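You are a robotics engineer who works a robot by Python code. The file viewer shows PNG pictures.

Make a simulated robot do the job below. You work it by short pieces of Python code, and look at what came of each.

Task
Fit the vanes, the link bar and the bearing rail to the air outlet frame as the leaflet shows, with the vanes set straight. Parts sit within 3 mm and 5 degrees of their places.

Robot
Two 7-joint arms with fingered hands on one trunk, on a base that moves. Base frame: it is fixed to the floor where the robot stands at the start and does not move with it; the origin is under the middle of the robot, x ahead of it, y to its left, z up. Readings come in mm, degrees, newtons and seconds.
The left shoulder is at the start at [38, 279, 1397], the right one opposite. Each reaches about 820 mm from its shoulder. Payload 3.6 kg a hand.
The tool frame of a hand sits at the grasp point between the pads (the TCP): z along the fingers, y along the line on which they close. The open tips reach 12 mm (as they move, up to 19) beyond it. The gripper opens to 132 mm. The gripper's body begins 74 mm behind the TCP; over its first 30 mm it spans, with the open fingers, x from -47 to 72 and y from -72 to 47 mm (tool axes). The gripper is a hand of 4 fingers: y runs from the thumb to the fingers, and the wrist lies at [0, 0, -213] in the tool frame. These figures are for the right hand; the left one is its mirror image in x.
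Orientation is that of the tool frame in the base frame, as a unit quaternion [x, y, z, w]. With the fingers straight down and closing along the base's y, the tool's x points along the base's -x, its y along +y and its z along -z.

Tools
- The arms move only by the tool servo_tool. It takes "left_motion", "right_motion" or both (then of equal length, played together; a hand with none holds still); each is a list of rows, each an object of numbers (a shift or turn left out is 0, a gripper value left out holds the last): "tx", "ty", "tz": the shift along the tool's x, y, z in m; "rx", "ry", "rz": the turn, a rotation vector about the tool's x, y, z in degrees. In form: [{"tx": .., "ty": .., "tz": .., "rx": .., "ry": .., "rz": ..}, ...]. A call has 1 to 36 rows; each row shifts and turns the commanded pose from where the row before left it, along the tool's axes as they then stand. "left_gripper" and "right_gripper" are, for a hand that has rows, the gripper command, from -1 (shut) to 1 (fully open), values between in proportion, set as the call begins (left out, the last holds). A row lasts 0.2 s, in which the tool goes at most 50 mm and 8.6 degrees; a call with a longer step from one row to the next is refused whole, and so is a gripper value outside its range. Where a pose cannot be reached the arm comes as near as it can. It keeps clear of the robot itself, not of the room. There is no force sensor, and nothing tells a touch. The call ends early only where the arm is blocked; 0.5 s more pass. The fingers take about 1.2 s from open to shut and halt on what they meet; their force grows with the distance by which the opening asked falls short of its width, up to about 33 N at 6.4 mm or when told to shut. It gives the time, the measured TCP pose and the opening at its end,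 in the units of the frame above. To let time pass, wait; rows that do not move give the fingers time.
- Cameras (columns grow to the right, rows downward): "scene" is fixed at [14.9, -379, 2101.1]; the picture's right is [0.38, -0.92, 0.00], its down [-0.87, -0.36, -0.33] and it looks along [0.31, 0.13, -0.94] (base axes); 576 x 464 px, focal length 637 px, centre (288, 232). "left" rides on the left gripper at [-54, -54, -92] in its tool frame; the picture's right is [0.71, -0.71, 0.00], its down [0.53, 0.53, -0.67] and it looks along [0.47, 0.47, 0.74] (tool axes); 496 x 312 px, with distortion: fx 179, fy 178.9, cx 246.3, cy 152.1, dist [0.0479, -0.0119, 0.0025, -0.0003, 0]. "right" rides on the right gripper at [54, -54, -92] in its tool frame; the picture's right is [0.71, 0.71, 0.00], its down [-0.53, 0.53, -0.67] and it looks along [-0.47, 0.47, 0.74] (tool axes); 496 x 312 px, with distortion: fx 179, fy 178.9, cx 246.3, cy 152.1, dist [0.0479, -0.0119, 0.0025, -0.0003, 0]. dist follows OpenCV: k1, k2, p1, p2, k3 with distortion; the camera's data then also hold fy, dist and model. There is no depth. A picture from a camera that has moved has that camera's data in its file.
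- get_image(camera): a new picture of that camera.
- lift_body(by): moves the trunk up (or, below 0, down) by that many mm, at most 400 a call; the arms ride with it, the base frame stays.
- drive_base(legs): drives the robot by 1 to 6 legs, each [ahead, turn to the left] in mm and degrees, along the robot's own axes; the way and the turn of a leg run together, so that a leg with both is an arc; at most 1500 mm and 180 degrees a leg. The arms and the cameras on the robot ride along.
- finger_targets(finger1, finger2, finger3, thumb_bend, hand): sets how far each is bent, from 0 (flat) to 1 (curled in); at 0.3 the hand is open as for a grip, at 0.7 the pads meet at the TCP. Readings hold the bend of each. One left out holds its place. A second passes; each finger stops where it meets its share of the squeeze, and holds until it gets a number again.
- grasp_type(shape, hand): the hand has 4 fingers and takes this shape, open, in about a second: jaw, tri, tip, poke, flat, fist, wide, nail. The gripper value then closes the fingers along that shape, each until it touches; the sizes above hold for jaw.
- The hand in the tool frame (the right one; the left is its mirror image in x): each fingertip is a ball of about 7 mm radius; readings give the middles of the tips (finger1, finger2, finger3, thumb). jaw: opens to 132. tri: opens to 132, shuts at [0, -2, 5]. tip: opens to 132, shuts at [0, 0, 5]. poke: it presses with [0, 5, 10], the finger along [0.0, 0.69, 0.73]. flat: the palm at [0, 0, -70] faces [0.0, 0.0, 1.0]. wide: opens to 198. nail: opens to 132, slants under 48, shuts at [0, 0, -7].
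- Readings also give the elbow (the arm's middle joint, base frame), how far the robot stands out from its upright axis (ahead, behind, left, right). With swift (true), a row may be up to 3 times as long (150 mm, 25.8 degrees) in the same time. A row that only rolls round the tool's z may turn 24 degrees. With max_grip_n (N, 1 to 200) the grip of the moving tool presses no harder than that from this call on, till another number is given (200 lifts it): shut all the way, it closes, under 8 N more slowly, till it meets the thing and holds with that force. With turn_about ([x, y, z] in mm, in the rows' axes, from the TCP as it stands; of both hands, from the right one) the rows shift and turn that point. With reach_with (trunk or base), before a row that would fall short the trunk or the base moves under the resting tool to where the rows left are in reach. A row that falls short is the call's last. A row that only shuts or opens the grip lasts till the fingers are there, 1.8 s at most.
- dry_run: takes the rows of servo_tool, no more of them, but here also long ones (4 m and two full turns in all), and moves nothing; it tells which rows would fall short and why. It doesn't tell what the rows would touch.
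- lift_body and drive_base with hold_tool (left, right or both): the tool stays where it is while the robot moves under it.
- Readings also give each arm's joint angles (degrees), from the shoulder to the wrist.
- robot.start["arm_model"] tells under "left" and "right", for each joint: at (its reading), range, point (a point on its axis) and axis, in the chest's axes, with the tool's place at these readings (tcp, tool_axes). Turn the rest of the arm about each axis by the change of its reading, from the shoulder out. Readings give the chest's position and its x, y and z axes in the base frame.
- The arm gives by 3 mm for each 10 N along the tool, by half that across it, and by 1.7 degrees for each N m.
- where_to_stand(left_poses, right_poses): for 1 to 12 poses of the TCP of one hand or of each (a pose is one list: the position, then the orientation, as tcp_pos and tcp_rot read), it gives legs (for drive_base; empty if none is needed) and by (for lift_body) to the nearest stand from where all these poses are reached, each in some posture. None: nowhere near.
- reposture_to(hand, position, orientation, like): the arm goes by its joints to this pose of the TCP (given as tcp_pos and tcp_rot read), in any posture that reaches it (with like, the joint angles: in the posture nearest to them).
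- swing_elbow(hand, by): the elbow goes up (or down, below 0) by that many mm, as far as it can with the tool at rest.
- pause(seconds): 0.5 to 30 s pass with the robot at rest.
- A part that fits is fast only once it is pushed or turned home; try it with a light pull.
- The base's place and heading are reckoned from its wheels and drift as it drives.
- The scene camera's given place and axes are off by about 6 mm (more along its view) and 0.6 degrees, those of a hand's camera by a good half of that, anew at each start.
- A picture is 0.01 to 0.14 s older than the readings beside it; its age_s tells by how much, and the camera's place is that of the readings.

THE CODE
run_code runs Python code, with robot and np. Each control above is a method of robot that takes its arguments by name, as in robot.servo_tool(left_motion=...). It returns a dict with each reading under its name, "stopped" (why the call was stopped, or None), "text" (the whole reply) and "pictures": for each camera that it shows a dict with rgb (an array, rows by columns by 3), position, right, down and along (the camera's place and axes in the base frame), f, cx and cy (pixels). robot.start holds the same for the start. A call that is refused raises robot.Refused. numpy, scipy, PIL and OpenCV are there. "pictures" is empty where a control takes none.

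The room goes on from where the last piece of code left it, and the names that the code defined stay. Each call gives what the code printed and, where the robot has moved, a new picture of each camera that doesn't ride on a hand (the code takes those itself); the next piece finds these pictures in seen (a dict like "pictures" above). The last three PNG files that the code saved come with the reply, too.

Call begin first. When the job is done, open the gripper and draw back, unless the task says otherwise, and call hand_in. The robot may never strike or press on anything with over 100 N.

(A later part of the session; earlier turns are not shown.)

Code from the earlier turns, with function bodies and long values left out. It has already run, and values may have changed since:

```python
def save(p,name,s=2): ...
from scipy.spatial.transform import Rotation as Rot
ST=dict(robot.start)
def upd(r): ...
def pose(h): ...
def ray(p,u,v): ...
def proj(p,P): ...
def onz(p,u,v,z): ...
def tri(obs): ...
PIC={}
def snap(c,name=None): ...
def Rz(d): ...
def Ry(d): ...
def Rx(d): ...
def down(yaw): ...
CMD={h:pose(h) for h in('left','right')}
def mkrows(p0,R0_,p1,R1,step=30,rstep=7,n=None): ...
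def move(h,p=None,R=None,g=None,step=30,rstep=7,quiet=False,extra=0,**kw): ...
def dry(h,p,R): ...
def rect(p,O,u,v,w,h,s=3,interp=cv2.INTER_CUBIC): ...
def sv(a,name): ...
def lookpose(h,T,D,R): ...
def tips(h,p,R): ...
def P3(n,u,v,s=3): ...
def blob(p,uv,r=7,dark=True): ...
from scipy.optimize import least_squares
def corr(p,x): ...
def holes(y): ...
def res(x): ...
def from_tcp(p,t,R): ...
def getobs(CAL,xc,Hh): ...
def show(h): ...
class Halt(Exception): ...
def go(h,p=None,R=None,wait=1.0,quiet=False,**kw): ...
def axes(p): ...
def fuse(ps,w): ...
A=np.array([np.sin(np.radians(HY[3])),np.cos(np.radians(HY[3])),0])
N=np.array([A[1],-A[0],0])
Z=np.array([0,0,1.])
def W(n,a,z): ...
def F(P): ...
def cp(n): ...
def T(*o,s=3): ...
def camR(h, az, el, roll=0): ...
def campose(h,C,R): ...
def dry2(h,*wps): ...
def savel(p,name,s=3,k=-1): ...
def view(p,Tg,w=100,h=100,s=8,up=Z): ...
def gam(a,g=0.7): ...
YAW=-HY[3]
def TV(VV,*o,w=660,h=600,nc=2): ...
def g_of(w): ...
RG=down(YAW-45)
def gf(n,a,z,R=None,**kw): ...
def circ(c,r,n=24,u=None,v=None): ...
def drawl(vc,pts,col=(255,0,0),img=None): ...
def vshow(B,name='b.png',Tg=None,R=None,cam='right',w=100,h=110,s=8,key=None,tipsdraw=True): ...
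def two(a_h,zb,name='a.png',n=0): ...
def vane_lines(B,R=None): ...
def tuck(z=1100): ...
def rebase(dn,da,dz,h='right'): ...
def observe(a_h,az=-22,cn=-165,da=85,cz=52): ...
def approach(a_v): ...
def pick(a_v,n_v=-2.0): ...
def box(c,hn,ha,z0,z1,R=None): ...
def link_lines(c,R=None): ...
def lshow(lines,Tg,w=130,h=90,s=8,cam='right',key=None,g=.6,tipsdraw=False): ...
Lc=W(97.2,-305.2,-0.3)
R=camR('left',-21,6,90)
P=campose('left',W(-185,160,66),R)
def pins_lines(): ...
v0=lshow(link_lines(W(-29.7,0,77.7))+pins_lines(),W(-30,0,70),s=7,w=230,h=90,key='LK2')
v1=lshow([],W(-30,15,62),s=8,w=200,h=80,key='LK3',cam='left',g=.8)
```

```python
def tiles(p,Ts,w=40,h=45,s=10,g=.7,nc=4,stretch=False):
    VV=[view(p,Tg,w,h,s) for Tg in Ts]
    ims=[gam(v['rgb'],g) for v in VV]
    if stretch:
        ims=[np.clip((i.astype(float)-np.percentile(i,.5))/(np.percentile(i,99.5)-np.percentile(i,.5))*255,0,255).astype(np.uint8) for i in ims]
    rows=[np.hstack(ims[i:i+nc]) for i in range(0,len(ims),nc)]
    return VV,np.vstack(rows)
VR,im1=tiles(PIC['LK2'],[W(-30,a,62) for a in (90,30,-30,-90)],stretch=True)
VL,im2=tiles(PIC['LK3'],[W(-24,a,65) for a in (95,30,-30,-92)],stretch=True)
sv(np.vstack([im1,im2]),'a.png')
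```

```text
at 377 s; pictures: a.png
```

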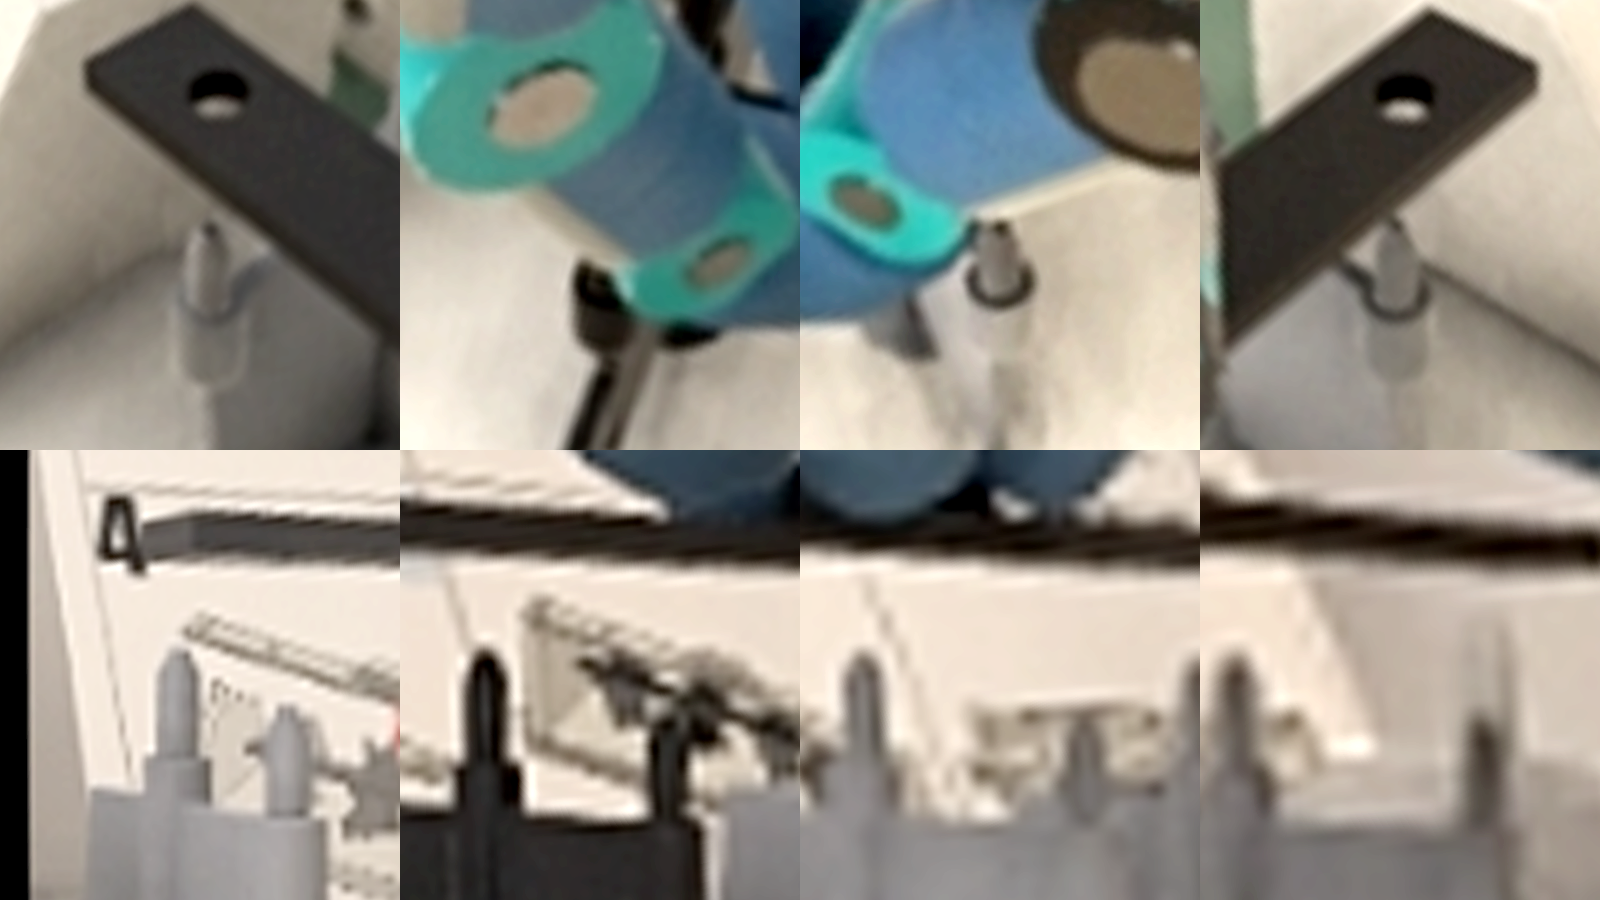

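```python
FB=np.stack([N,A,Z],1)
def tile_ray(VV,u,v,w=400,h=450,nc=4):
    i=int(u//w)+nc*int(v//h); return ray(VV[i],u%w,v%h)
def cam_res(o,d,P,dc):
    # residual (mm at the point) of point P against a ray, camera corrected by dc (3 shift, 3 turn in deg)
    d2=Rot.from_rotvec(np.radians(dc[3:])).apply(d); v=P-(o+dc[:3])
    u=np.cross(d2,Z);u/=np.linalg.norm(u);w=np.cross(d2,u)
    return np.array([v@u,v@w])
def part(x,loc):
    return W(*x[:3])+FB@Rot.from_rotvec(np.radians(x[3:6])).apply(loc)
def solve_link(oR,oL,x0):
    def f(x):
        r=[]
        def P(k):
            if k[0]=='b': return part(x[:6],k[1])
            if k[0]=='c':
                j=k[1]; return W(-30,[90,30,-30,-90][j]+x[18+j],x[22]-k[2])
            if k[0]=='x': return W(0,k[1],x[23]-k[2])
            if k[0]=='f': return W(*k[1])
        for k,(o,d),sg in oR: r+=list(cam_res(o,d,P(k),x[6:12])/sg)
        for k,(o,d),sg in oL: r+=list(cam_res(o,d,P(k),x[12:18])/sg)
        r+=list(x[6:9]/.6)+list(x[9:12]/.15)+list(x[12:15]/2.5)+list(x[15:18]/.4)+list(x[18:22]/1.5)+[(x[22]-62)/1,(x[23]-69)/1]
        return np.array(r)
    s=least_squares(f,np.r_[x0,np.zeros(16),62,69]); cov=np.linalg.inv(s.jac.T@s.jac)
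    print('pose',s.x[:6],'+-',np.sqrt(np.diag(cov))[:6]); print('camR',s.x[6:12],'camL',s.x[12:18],'crank',s.x[18:22],s.x[22:]); print('res',np.round(s.fun,1))
    return s.x
tr=lambda u,v:tile_ray(VR,u,v); tl=lambda u,v:tile_ray(VL,u,v-450); vl=lambda u,v:ray(v1,u,v)
oR=[(('b',[0,90,0]),tr(219,93),.25),(('b',[0,-90,0]),tr(1404,97),.25),(('b',[6.5,102,0]),tr(192,2),.5),(('b',[-6.5,102,0]),tr(84,65),.5),(('b',[6.5,-102,0]),tr(1431,6),.5),(('b',[-6.5,-102,0]),tr(1539,68),.5),
    (('c',0,0),tr(208,227),.4),(('c',0,11),tr(208,296),.4),(('c',2,0),tr(994,226),.4),(('c',2,11),tr(1000,283),.3),(('c',3,0),tr(1396,226),.4),(('c',3,11),tr(1397,296),.3),(('c',1,11),tr(606,283),.5)]
oL=[(('x',90,0),tl(179,650),.3),(('x',30,0),tl(487,649),.3),(('x',-30,0),tl(863,650),.3),(('x',-90,0),tl(1239,650),.3),
    (('c',0,0),tl(289,706),.3),(('c',1,0),tl(670,712),.5),(('c',2,0),tl(1084,715),.5),(('c',3,0),tl(1482,713),.5),
    (('b',[-6.5,102,0]),tl(194,511),.5),(('b',[-6.5,102,-3.5]),tl(195,558),.5),(('b',[6.5,102,0]),tl(142,526),.5),(('b',[-6.5,-102,-1.75]),vl(1368,221),.5)]
x=solve_link(oR,oL,[-30,0,77,0,0,0])
for j,a in enumerate((90,30,-30,-90)): print(j,F(part(x,[0,a,-3.5]))-[-30,a+x[18+j],x[22]])
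```

```text
pose [-29.82  -0.2   79.28  -0.03  -0.86  -0.68] +- [0.26 0.33 0.5  0.16 1.92 0.16]
camR [-0.59  0.2   0.55  0.01  0.04  0.06] camL [ 3.23 -1.18 -0.44 -0.14 -0.05  0.4 ] crank [-0.02 -0.25  0.17 -0.13] [61.7  67.84]
res [-0.1  0.1  0.3 -0.1 -0.7 -0.1  0.2 -1.   0.3  0.  -0.2 -0.9 -0.3  0.2
 -0.4  0.8  0.8 -0.6 -0.9 -0.5  0.3 -0.2  0.   0.9 -0.  -0.4  0.  -0.4
  0.5  0.  -0.1 -0.1 -0.7  0.2 -0.1  0.6  0.1 -0.6 -0.1 -0.9  0.8 -0.3
 -0.3  1.  -0.6 -0.5  0.8  0.1 -0.2  0.8 -1.   0.3  0.9  0.1  0.3  0.4
  1.3 -0.5 -0.2 -0.4 -0.1  1.  -0.  -0.2  0.1 -0.1 -0.3 -1.2]
0 [ 1.31 -0.19 14.04]
1 [ 0.59  0.05 14.07]
2 [-0.13 -0.37 14.1 ]
3 [-0.85 -0.06 14.13]
at 377 s; pictures: none, as the robot has not moved
```

```python
RK=Rz(0.68)@RG
gf(-30.2,-0.9,80.5,RK,step=4)
def linkviews():
    global VR,VL,v1
    p=snap('right','LK2'); q=snap('left','LK3')
    VR,im1=tiles(p,[W(-30,a,60) for a in (90,30,-30,-90)],stretch=True)
    VL,im2=tiles(q,[W(-24,a,62) for a in (95,30,-30,-95)],stretch=True)
    sv(np.vstack([im1,im2]),'a.png')
    v1=view(q,W(-30,15,62),200,60,8); sv(gam(v1['rgb'],.8),'b.png')
linkviews()
```

```text
R at [-28.81  -0.73  80.67] err [1.39 0.17 0.17] rerr [-0.3 -0.  -0.3] w 14.9 out 345.0 j6 -94.2
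at 379 s; pictures: scene, a.png, b.png
```

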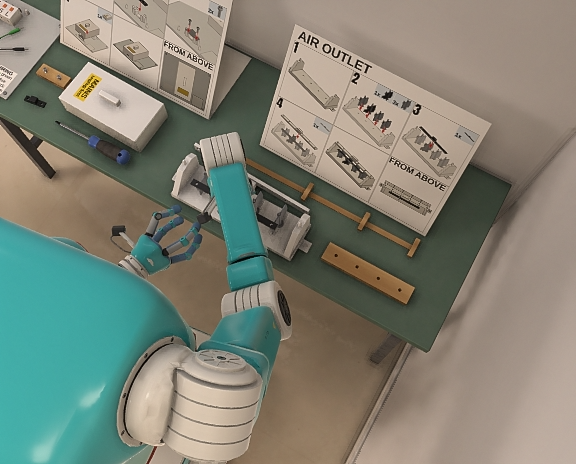

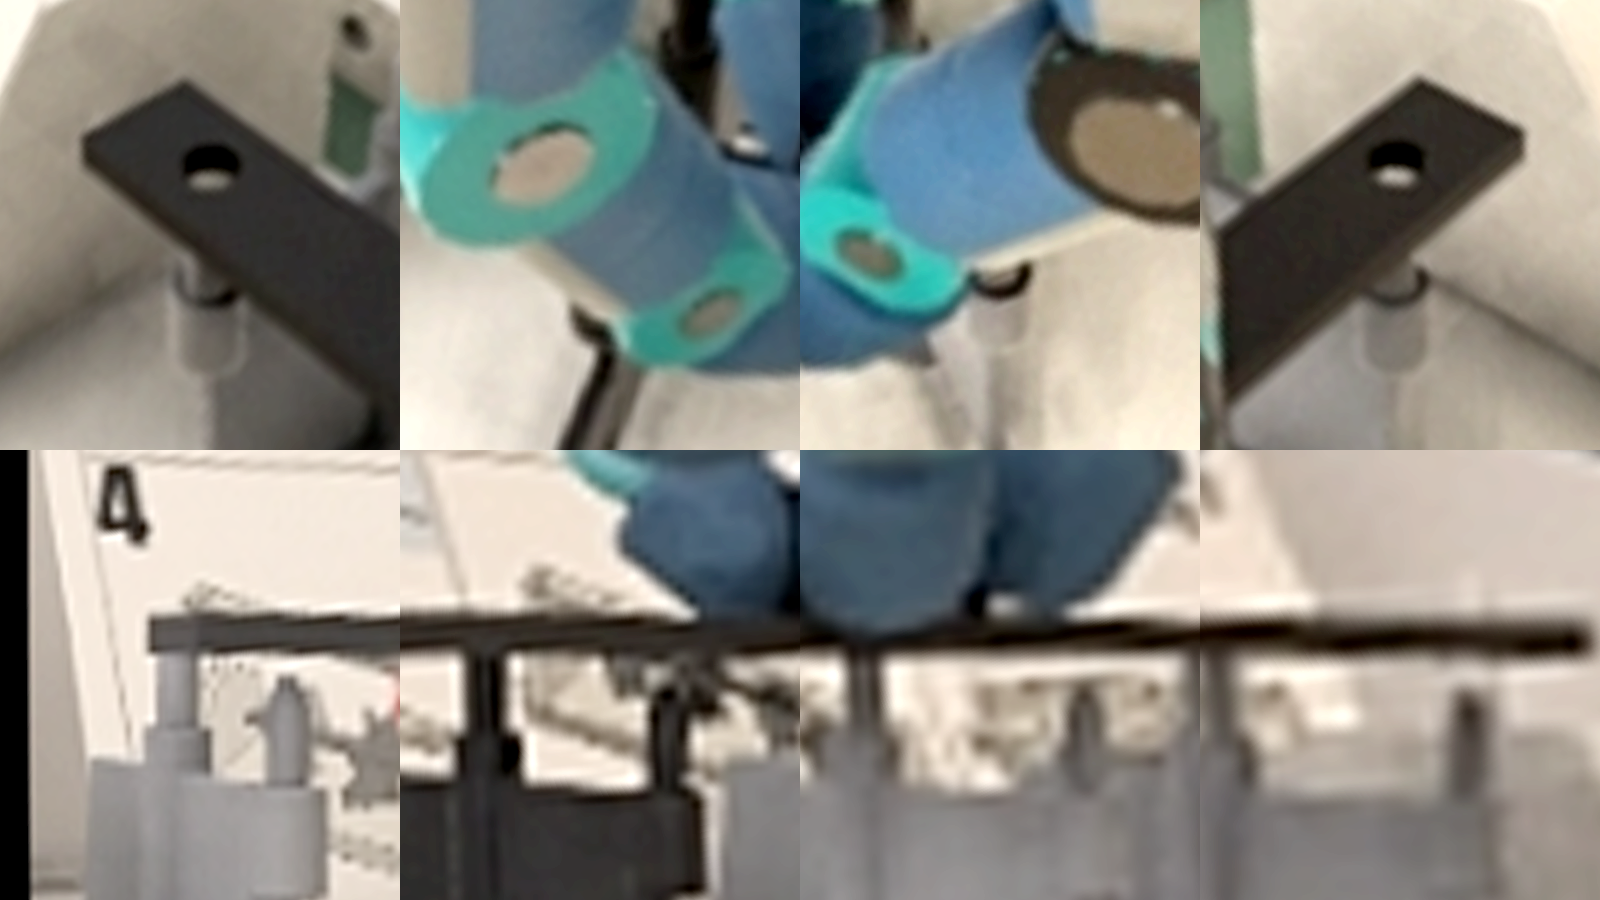

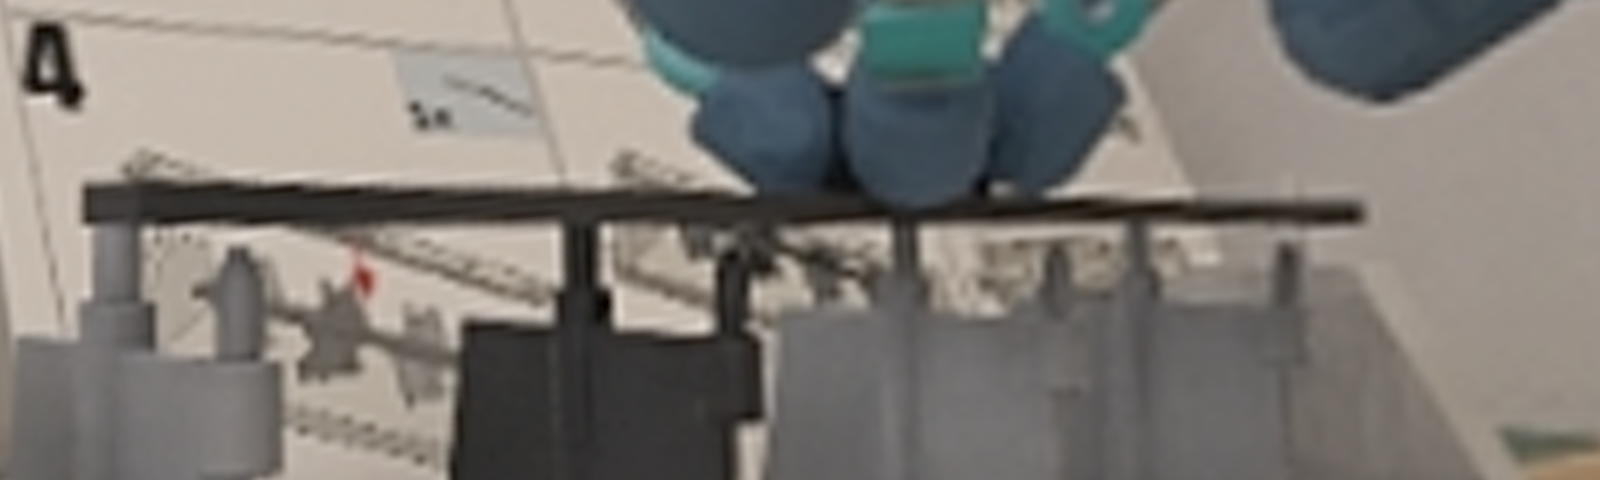

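```python
RK=Rz(0.8)@RG
gf(-30.4,-0.8,73.5,RK,step=1.5)
linkviews()
```

```text
R at [-29.56  -0.42  72.87] err [ 0.84  0.38 -0.63] rerr [-0.1  0.  -0. ] w 14.9 out 345.0 j6 -92.9
at 381 s; pictures: scene, a.png, b.png
```

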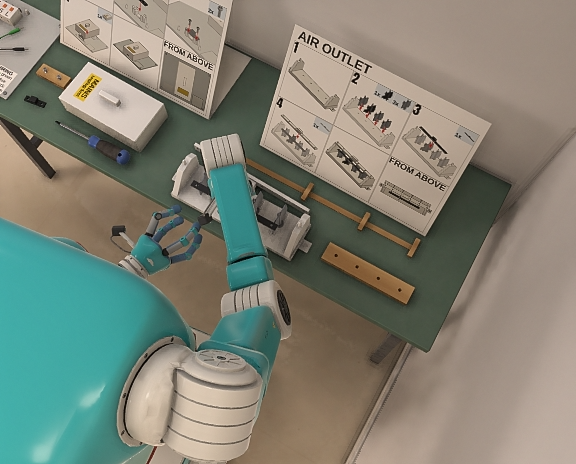

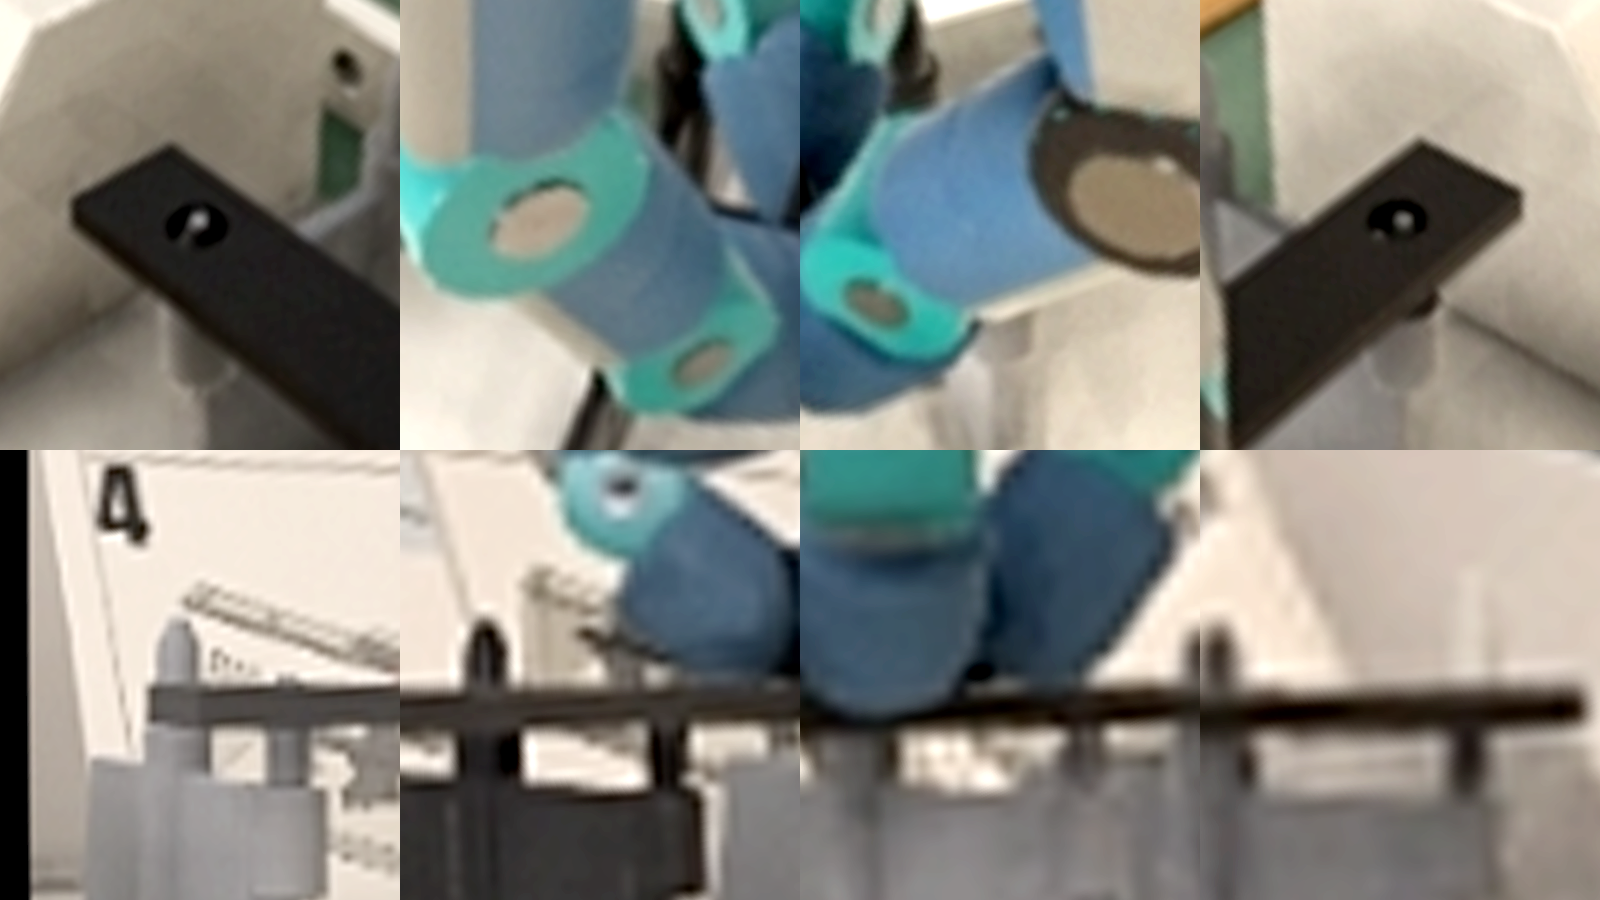

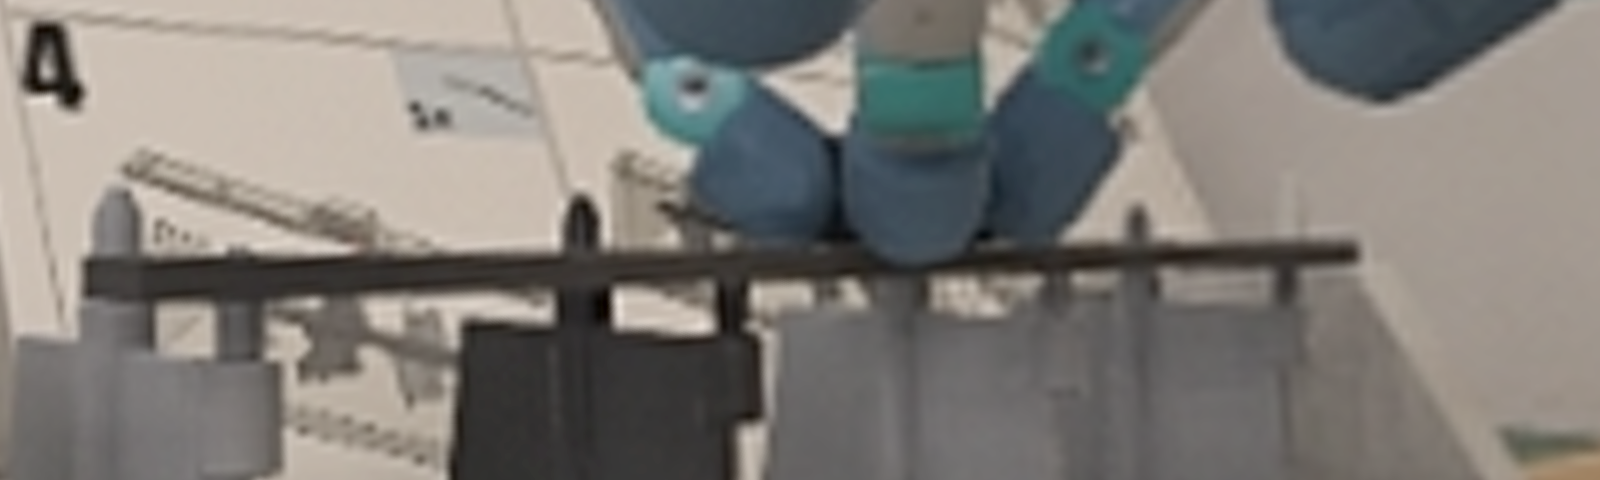

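```python
RK=Rz(0.7)@RG
gf(-30.4,-0.9,67.6,RK,step=1.5)
linkviews()
```

```text
R at [-29.6   -0.12  67.37] err [ 0.8   0.78 -0.23] rerr [-0.1  0.1  0.1] w 15.0 out 345.0 j6 -91.7
at 383 s; pictures: scene, a.png, b.png
```

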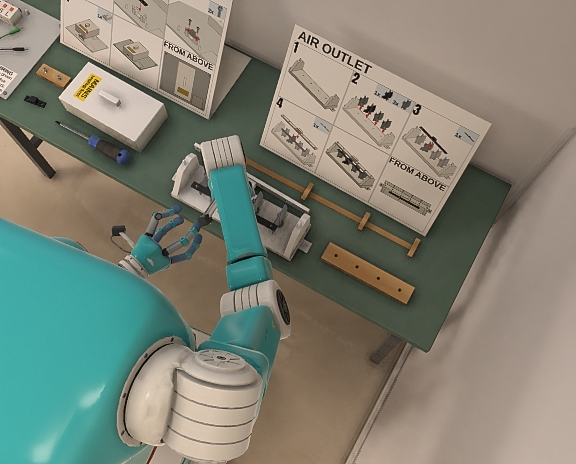

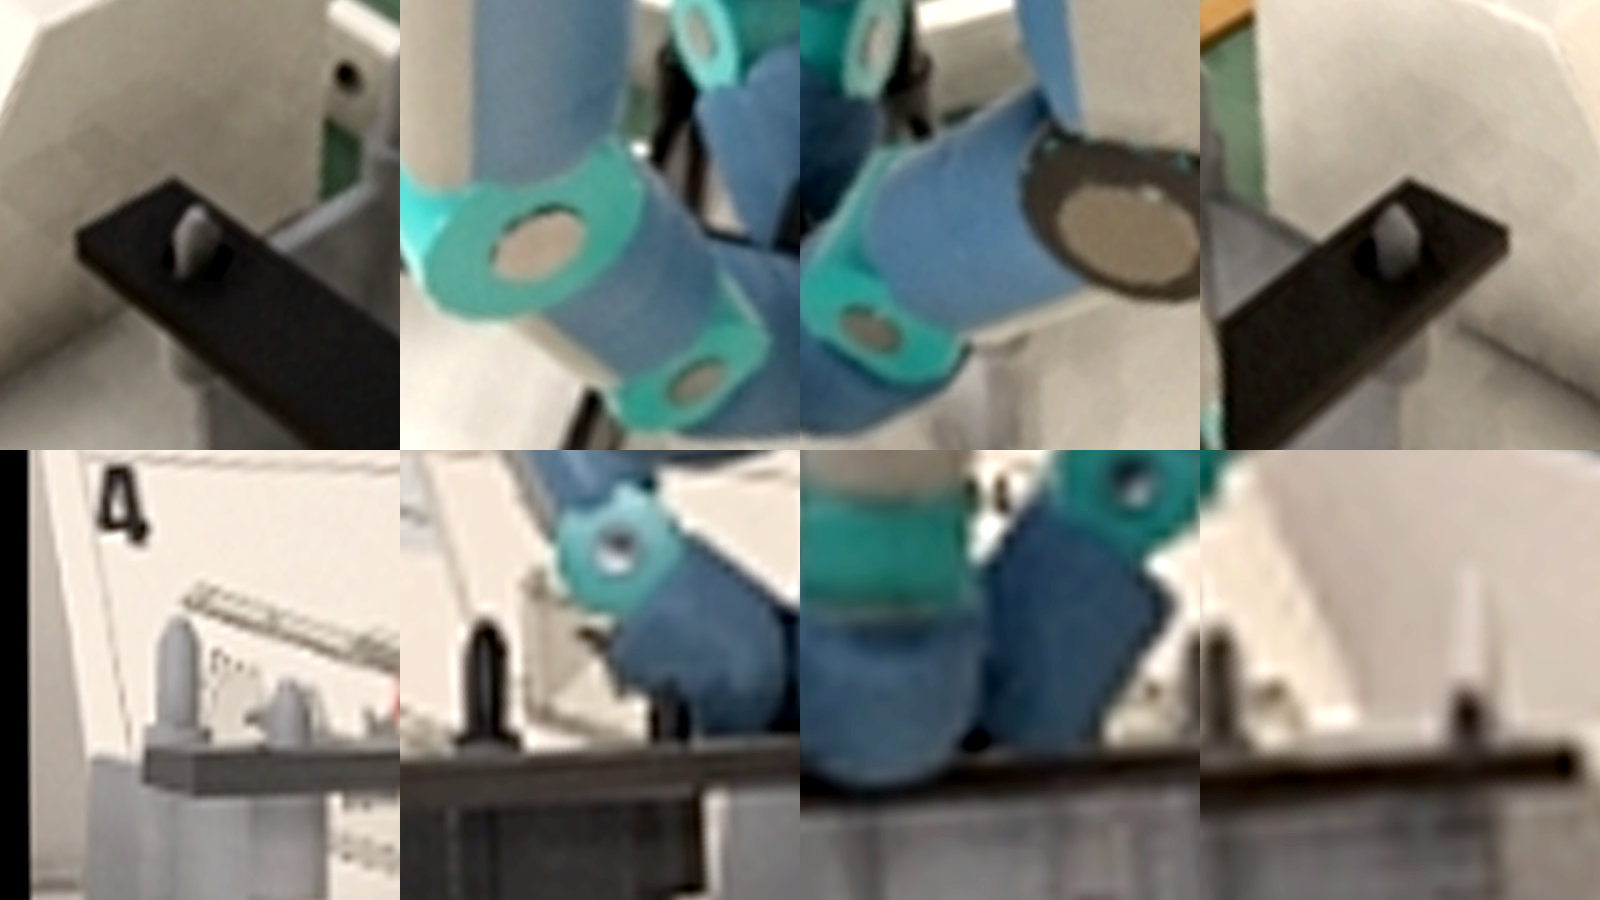

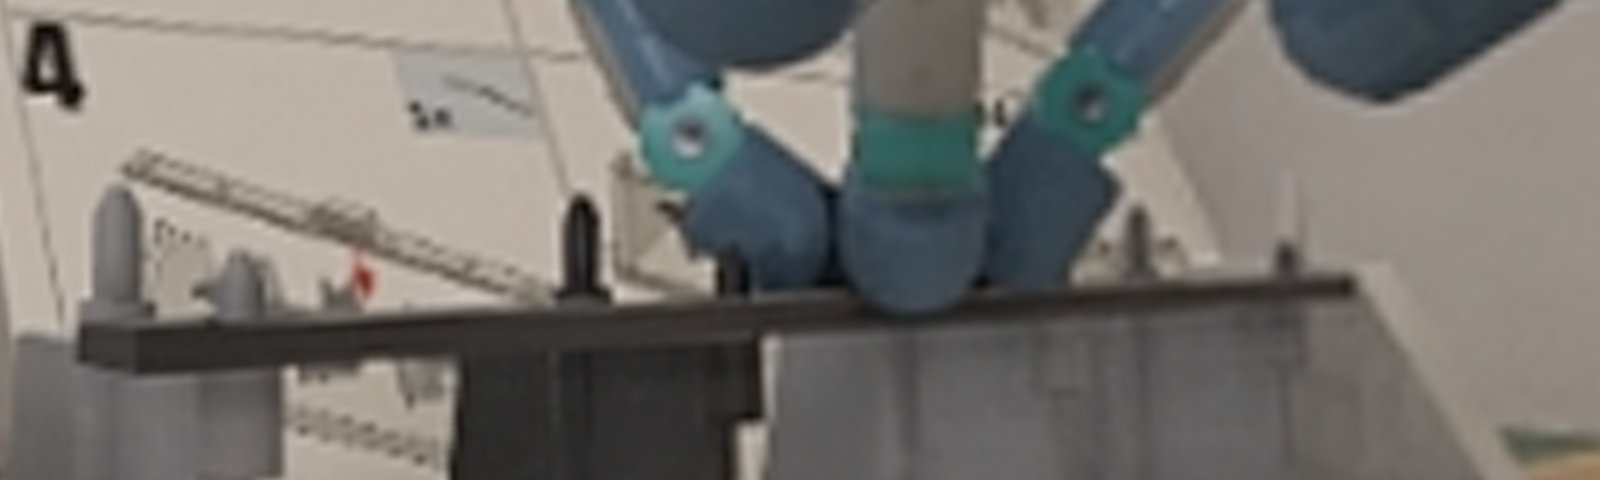

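```python
gf(-30.4,-0.9,67.6,g=g_of(28),extra=3)
gf(-30.4,-0.9,120,step=10)
linkviews()
gf(-10,0,125,RG,g=g_of(110))
v=lshow(link_lines(W(-30,0,54.5)),W(-10,0,55),s=5,w=320,h=120,key='M0',g=.8); sv(v['rgb'],'c.png')
```

```text
R at [-29.61  -0.83  67.97] err [0.79 0.07 0.37] rerr [-0.1  0.1  0.1] w 28.1 out 345.0 j6 -91.5
R at [-29.39  -1.71 119.27] err [ 1.01 -0.81 -0.73] rerr [-0.1  0.1  0.1] w 28.1 out 345.0 j6 -101.5
R at [ -9.35   0.81 124.27] err [ 0.65  0.81 -0.73] rerr [-0.2 -0.1 -0. ] w 108.2 out 345.0 j6 -100.6
at 391 s; pictures: scene, a.png, b.png, c.png
```

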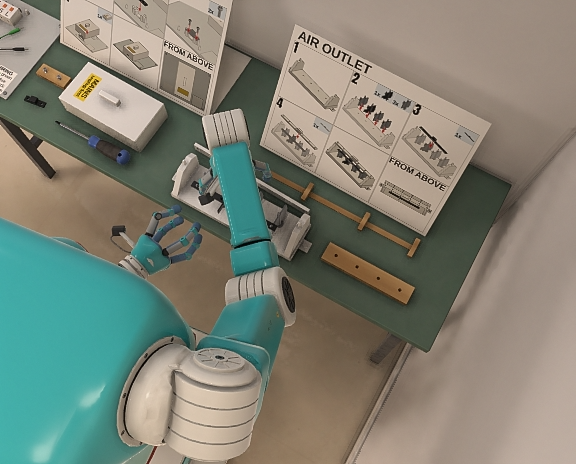

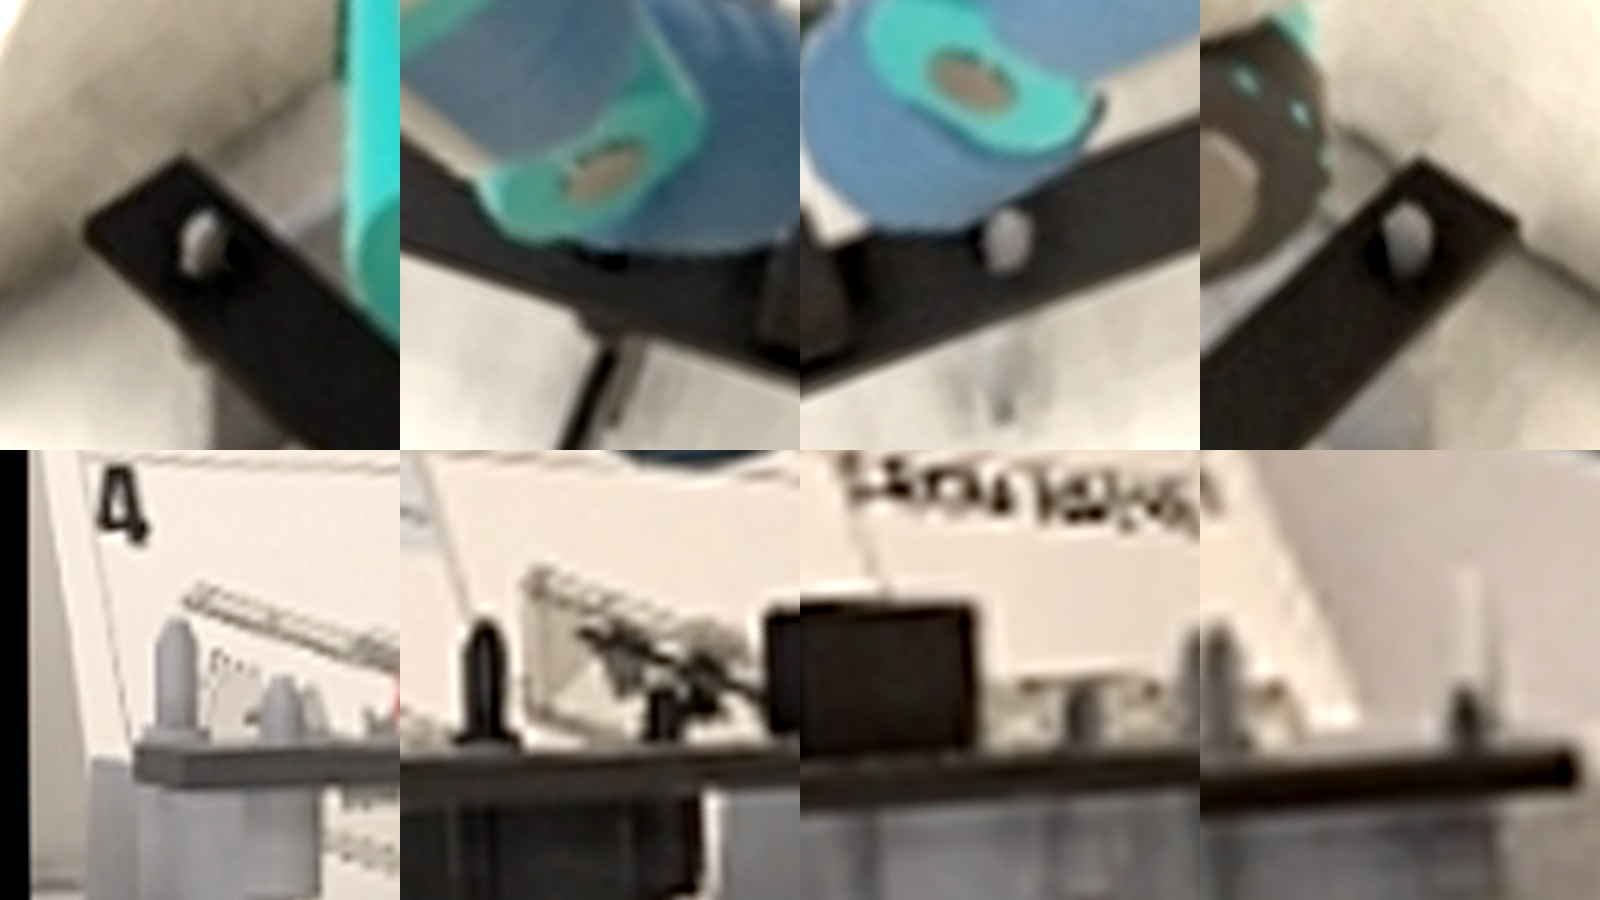

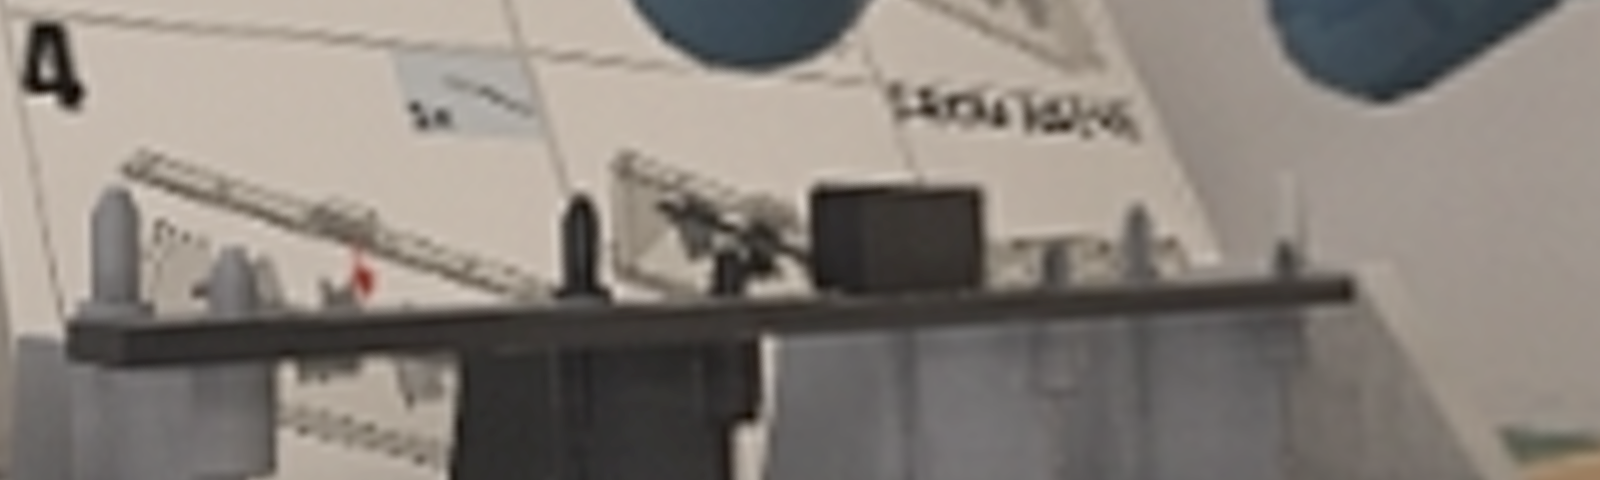

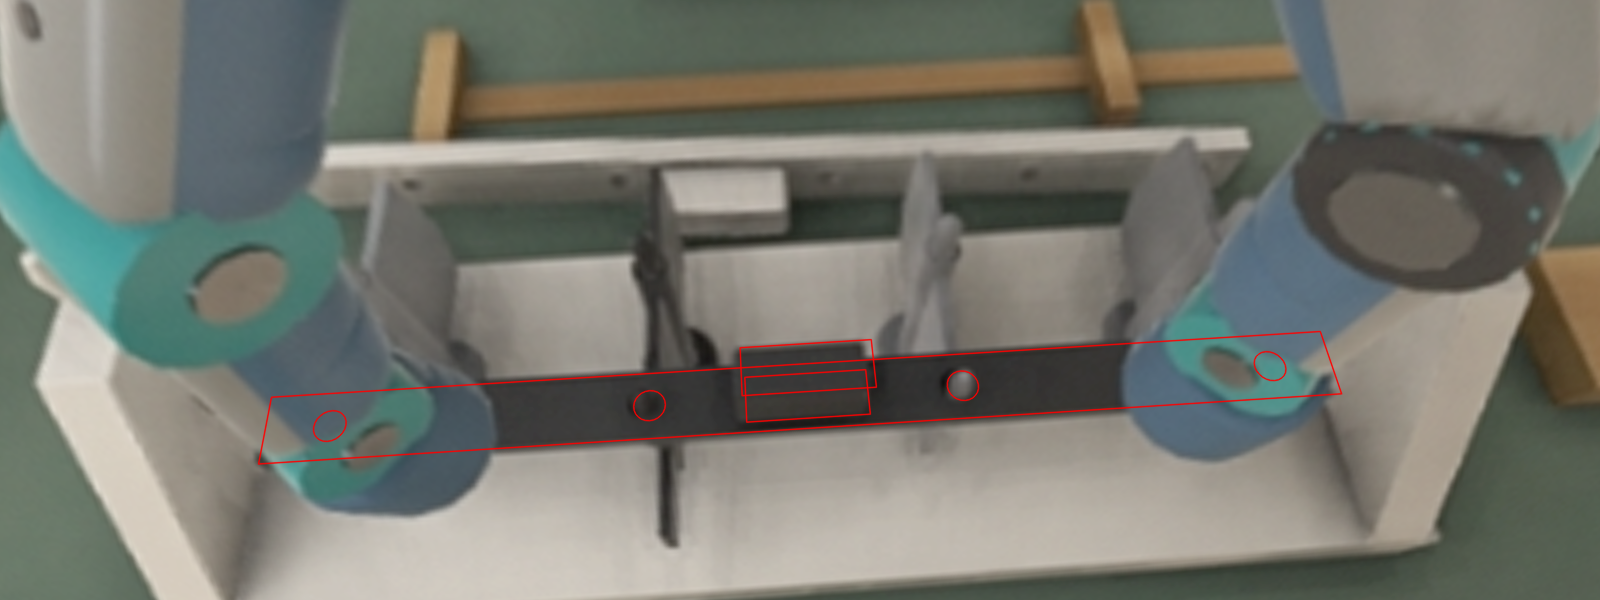

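```python
LOBS=(CMD['left'][0].copy(),CMD['left'][1].copy())
R=camR('left',-30,10,90); P=W(-150,190,110)
if dry2('left',(P,R)): go('left',P,R,g=g_of(20))
gf(20,-40,135,wait=0.5)
r=upd(robot.lift_body(by=-60,hold_tool='both')); print(r['stopped'],ST['chest position'],ST['chest axes'],ST['trunk travel left (down, up)'],ST['robot x, y, heading'])
upd(robot.pause(seconds=1)); show('right'); show('left')
RP=down(YAW-135)
dry2('right',(W(61,-25,100),RP),(W(61,-25,8),RP))
```

```text
2 every row is in reach
left pos [328.1 112.2 924.5] err [-0.97 -2.63 -1.23] rerr [-0.3  0.1  0.2] w 19.2 j [ -0.  34. -67.  96. -95. -36. -15.] out 345.0 stop None
R at [ 19.66 -38.26 134.47] err [-0.34  1.74 -0.53] rerr [-0.2 -0.1 -0. ] w 108.2 out 348.0 j6 -101.0
None [0.5, -1.1, 1325.7] [[1.0, 0.0, -0.0018], [0.0, 1.0, 0.0], [0.0018, 0.0, 1.0]] [-601.0, 75.0] [-2.7, 0.3, -0.1]
right pos [ 467.2 -133.4  950. ] err [-0.61  1.87 -0.73] rerr [-0.3 -0.   0.1] w 108.2 j [  35.    5.  -21.   83.   19. -111.   -5.] out 347.0 stop None
left pos [327.2 112.6 923.6] err [-1.87 -2.23 -2.13] rerr [-0.3  0.1  0.2] w 19.2 j [ -3.  38. -62. 110. -81. -33. -32.] out 347.0 stop None
8 every row is in reach
at 397 s; pictures: scene
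```

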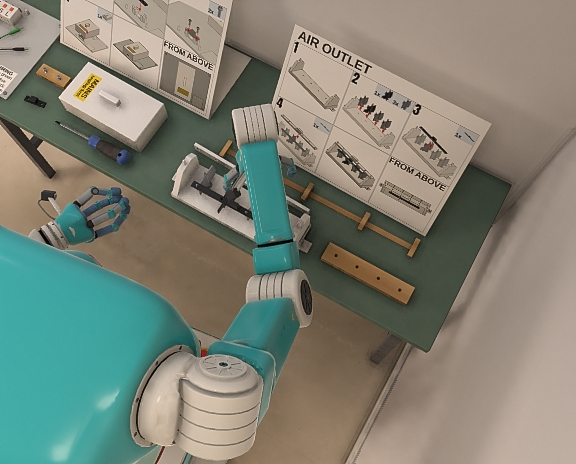

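```python
VV=[]
for i,(R,P) in enumerate([(RG,(70,-10,110)),(down(YAW-90),(70,-25,105)),(RP,(61,-25,100)),(RP,(61,40,100))]):
    gf(*P,R,g=g_of(70))
    p=snap('right','Q%d'%i); VV.append(view(p,W(60,5,0),130,100,6))
sv(gam(np.vstack([np.hstack([v['rgb'] for v in VV[:2]]),np.hstack([v['rgb'] for v in VV[2:]])]),1.1),'a.png')
img=rect(cp('Q2'),W(130,190,10),-A,-N,350,130,4); sv(img,'b.png')
img=rect(cp('Q0'),W(130,190,10),-A,-N,350,130,4); sv(img,'c.png')
```

```text
R at [ 69.61  -9.94 109.57] err [-0.39  0.06 -0.43] rerr [-0.3 -0.   0.1] w 70.4 out 347.0 j6 -98.5
R at [ 70.2  -23.68 103.97] err [ 0.2   1.32 -1.03] rerr [0.  0.  0.2] w 70.4 out 350.0 j6 -100.0
R at [ 59.74 -23.94  99.87] err [-1.26  1.06 -0.13] rerr [ 0.  -0.1 -0.1] w 70.4 out 354.0 j6 -101.1
R at [60.9  40.46 99.27] err [-0.1   0.46 -0.73] rerr [ 0.  -0.1 -0.1] w 70.4 out 356.0 j6 -95.3
at 407 s; pictures: scene, a.png, b.png, c.png
```

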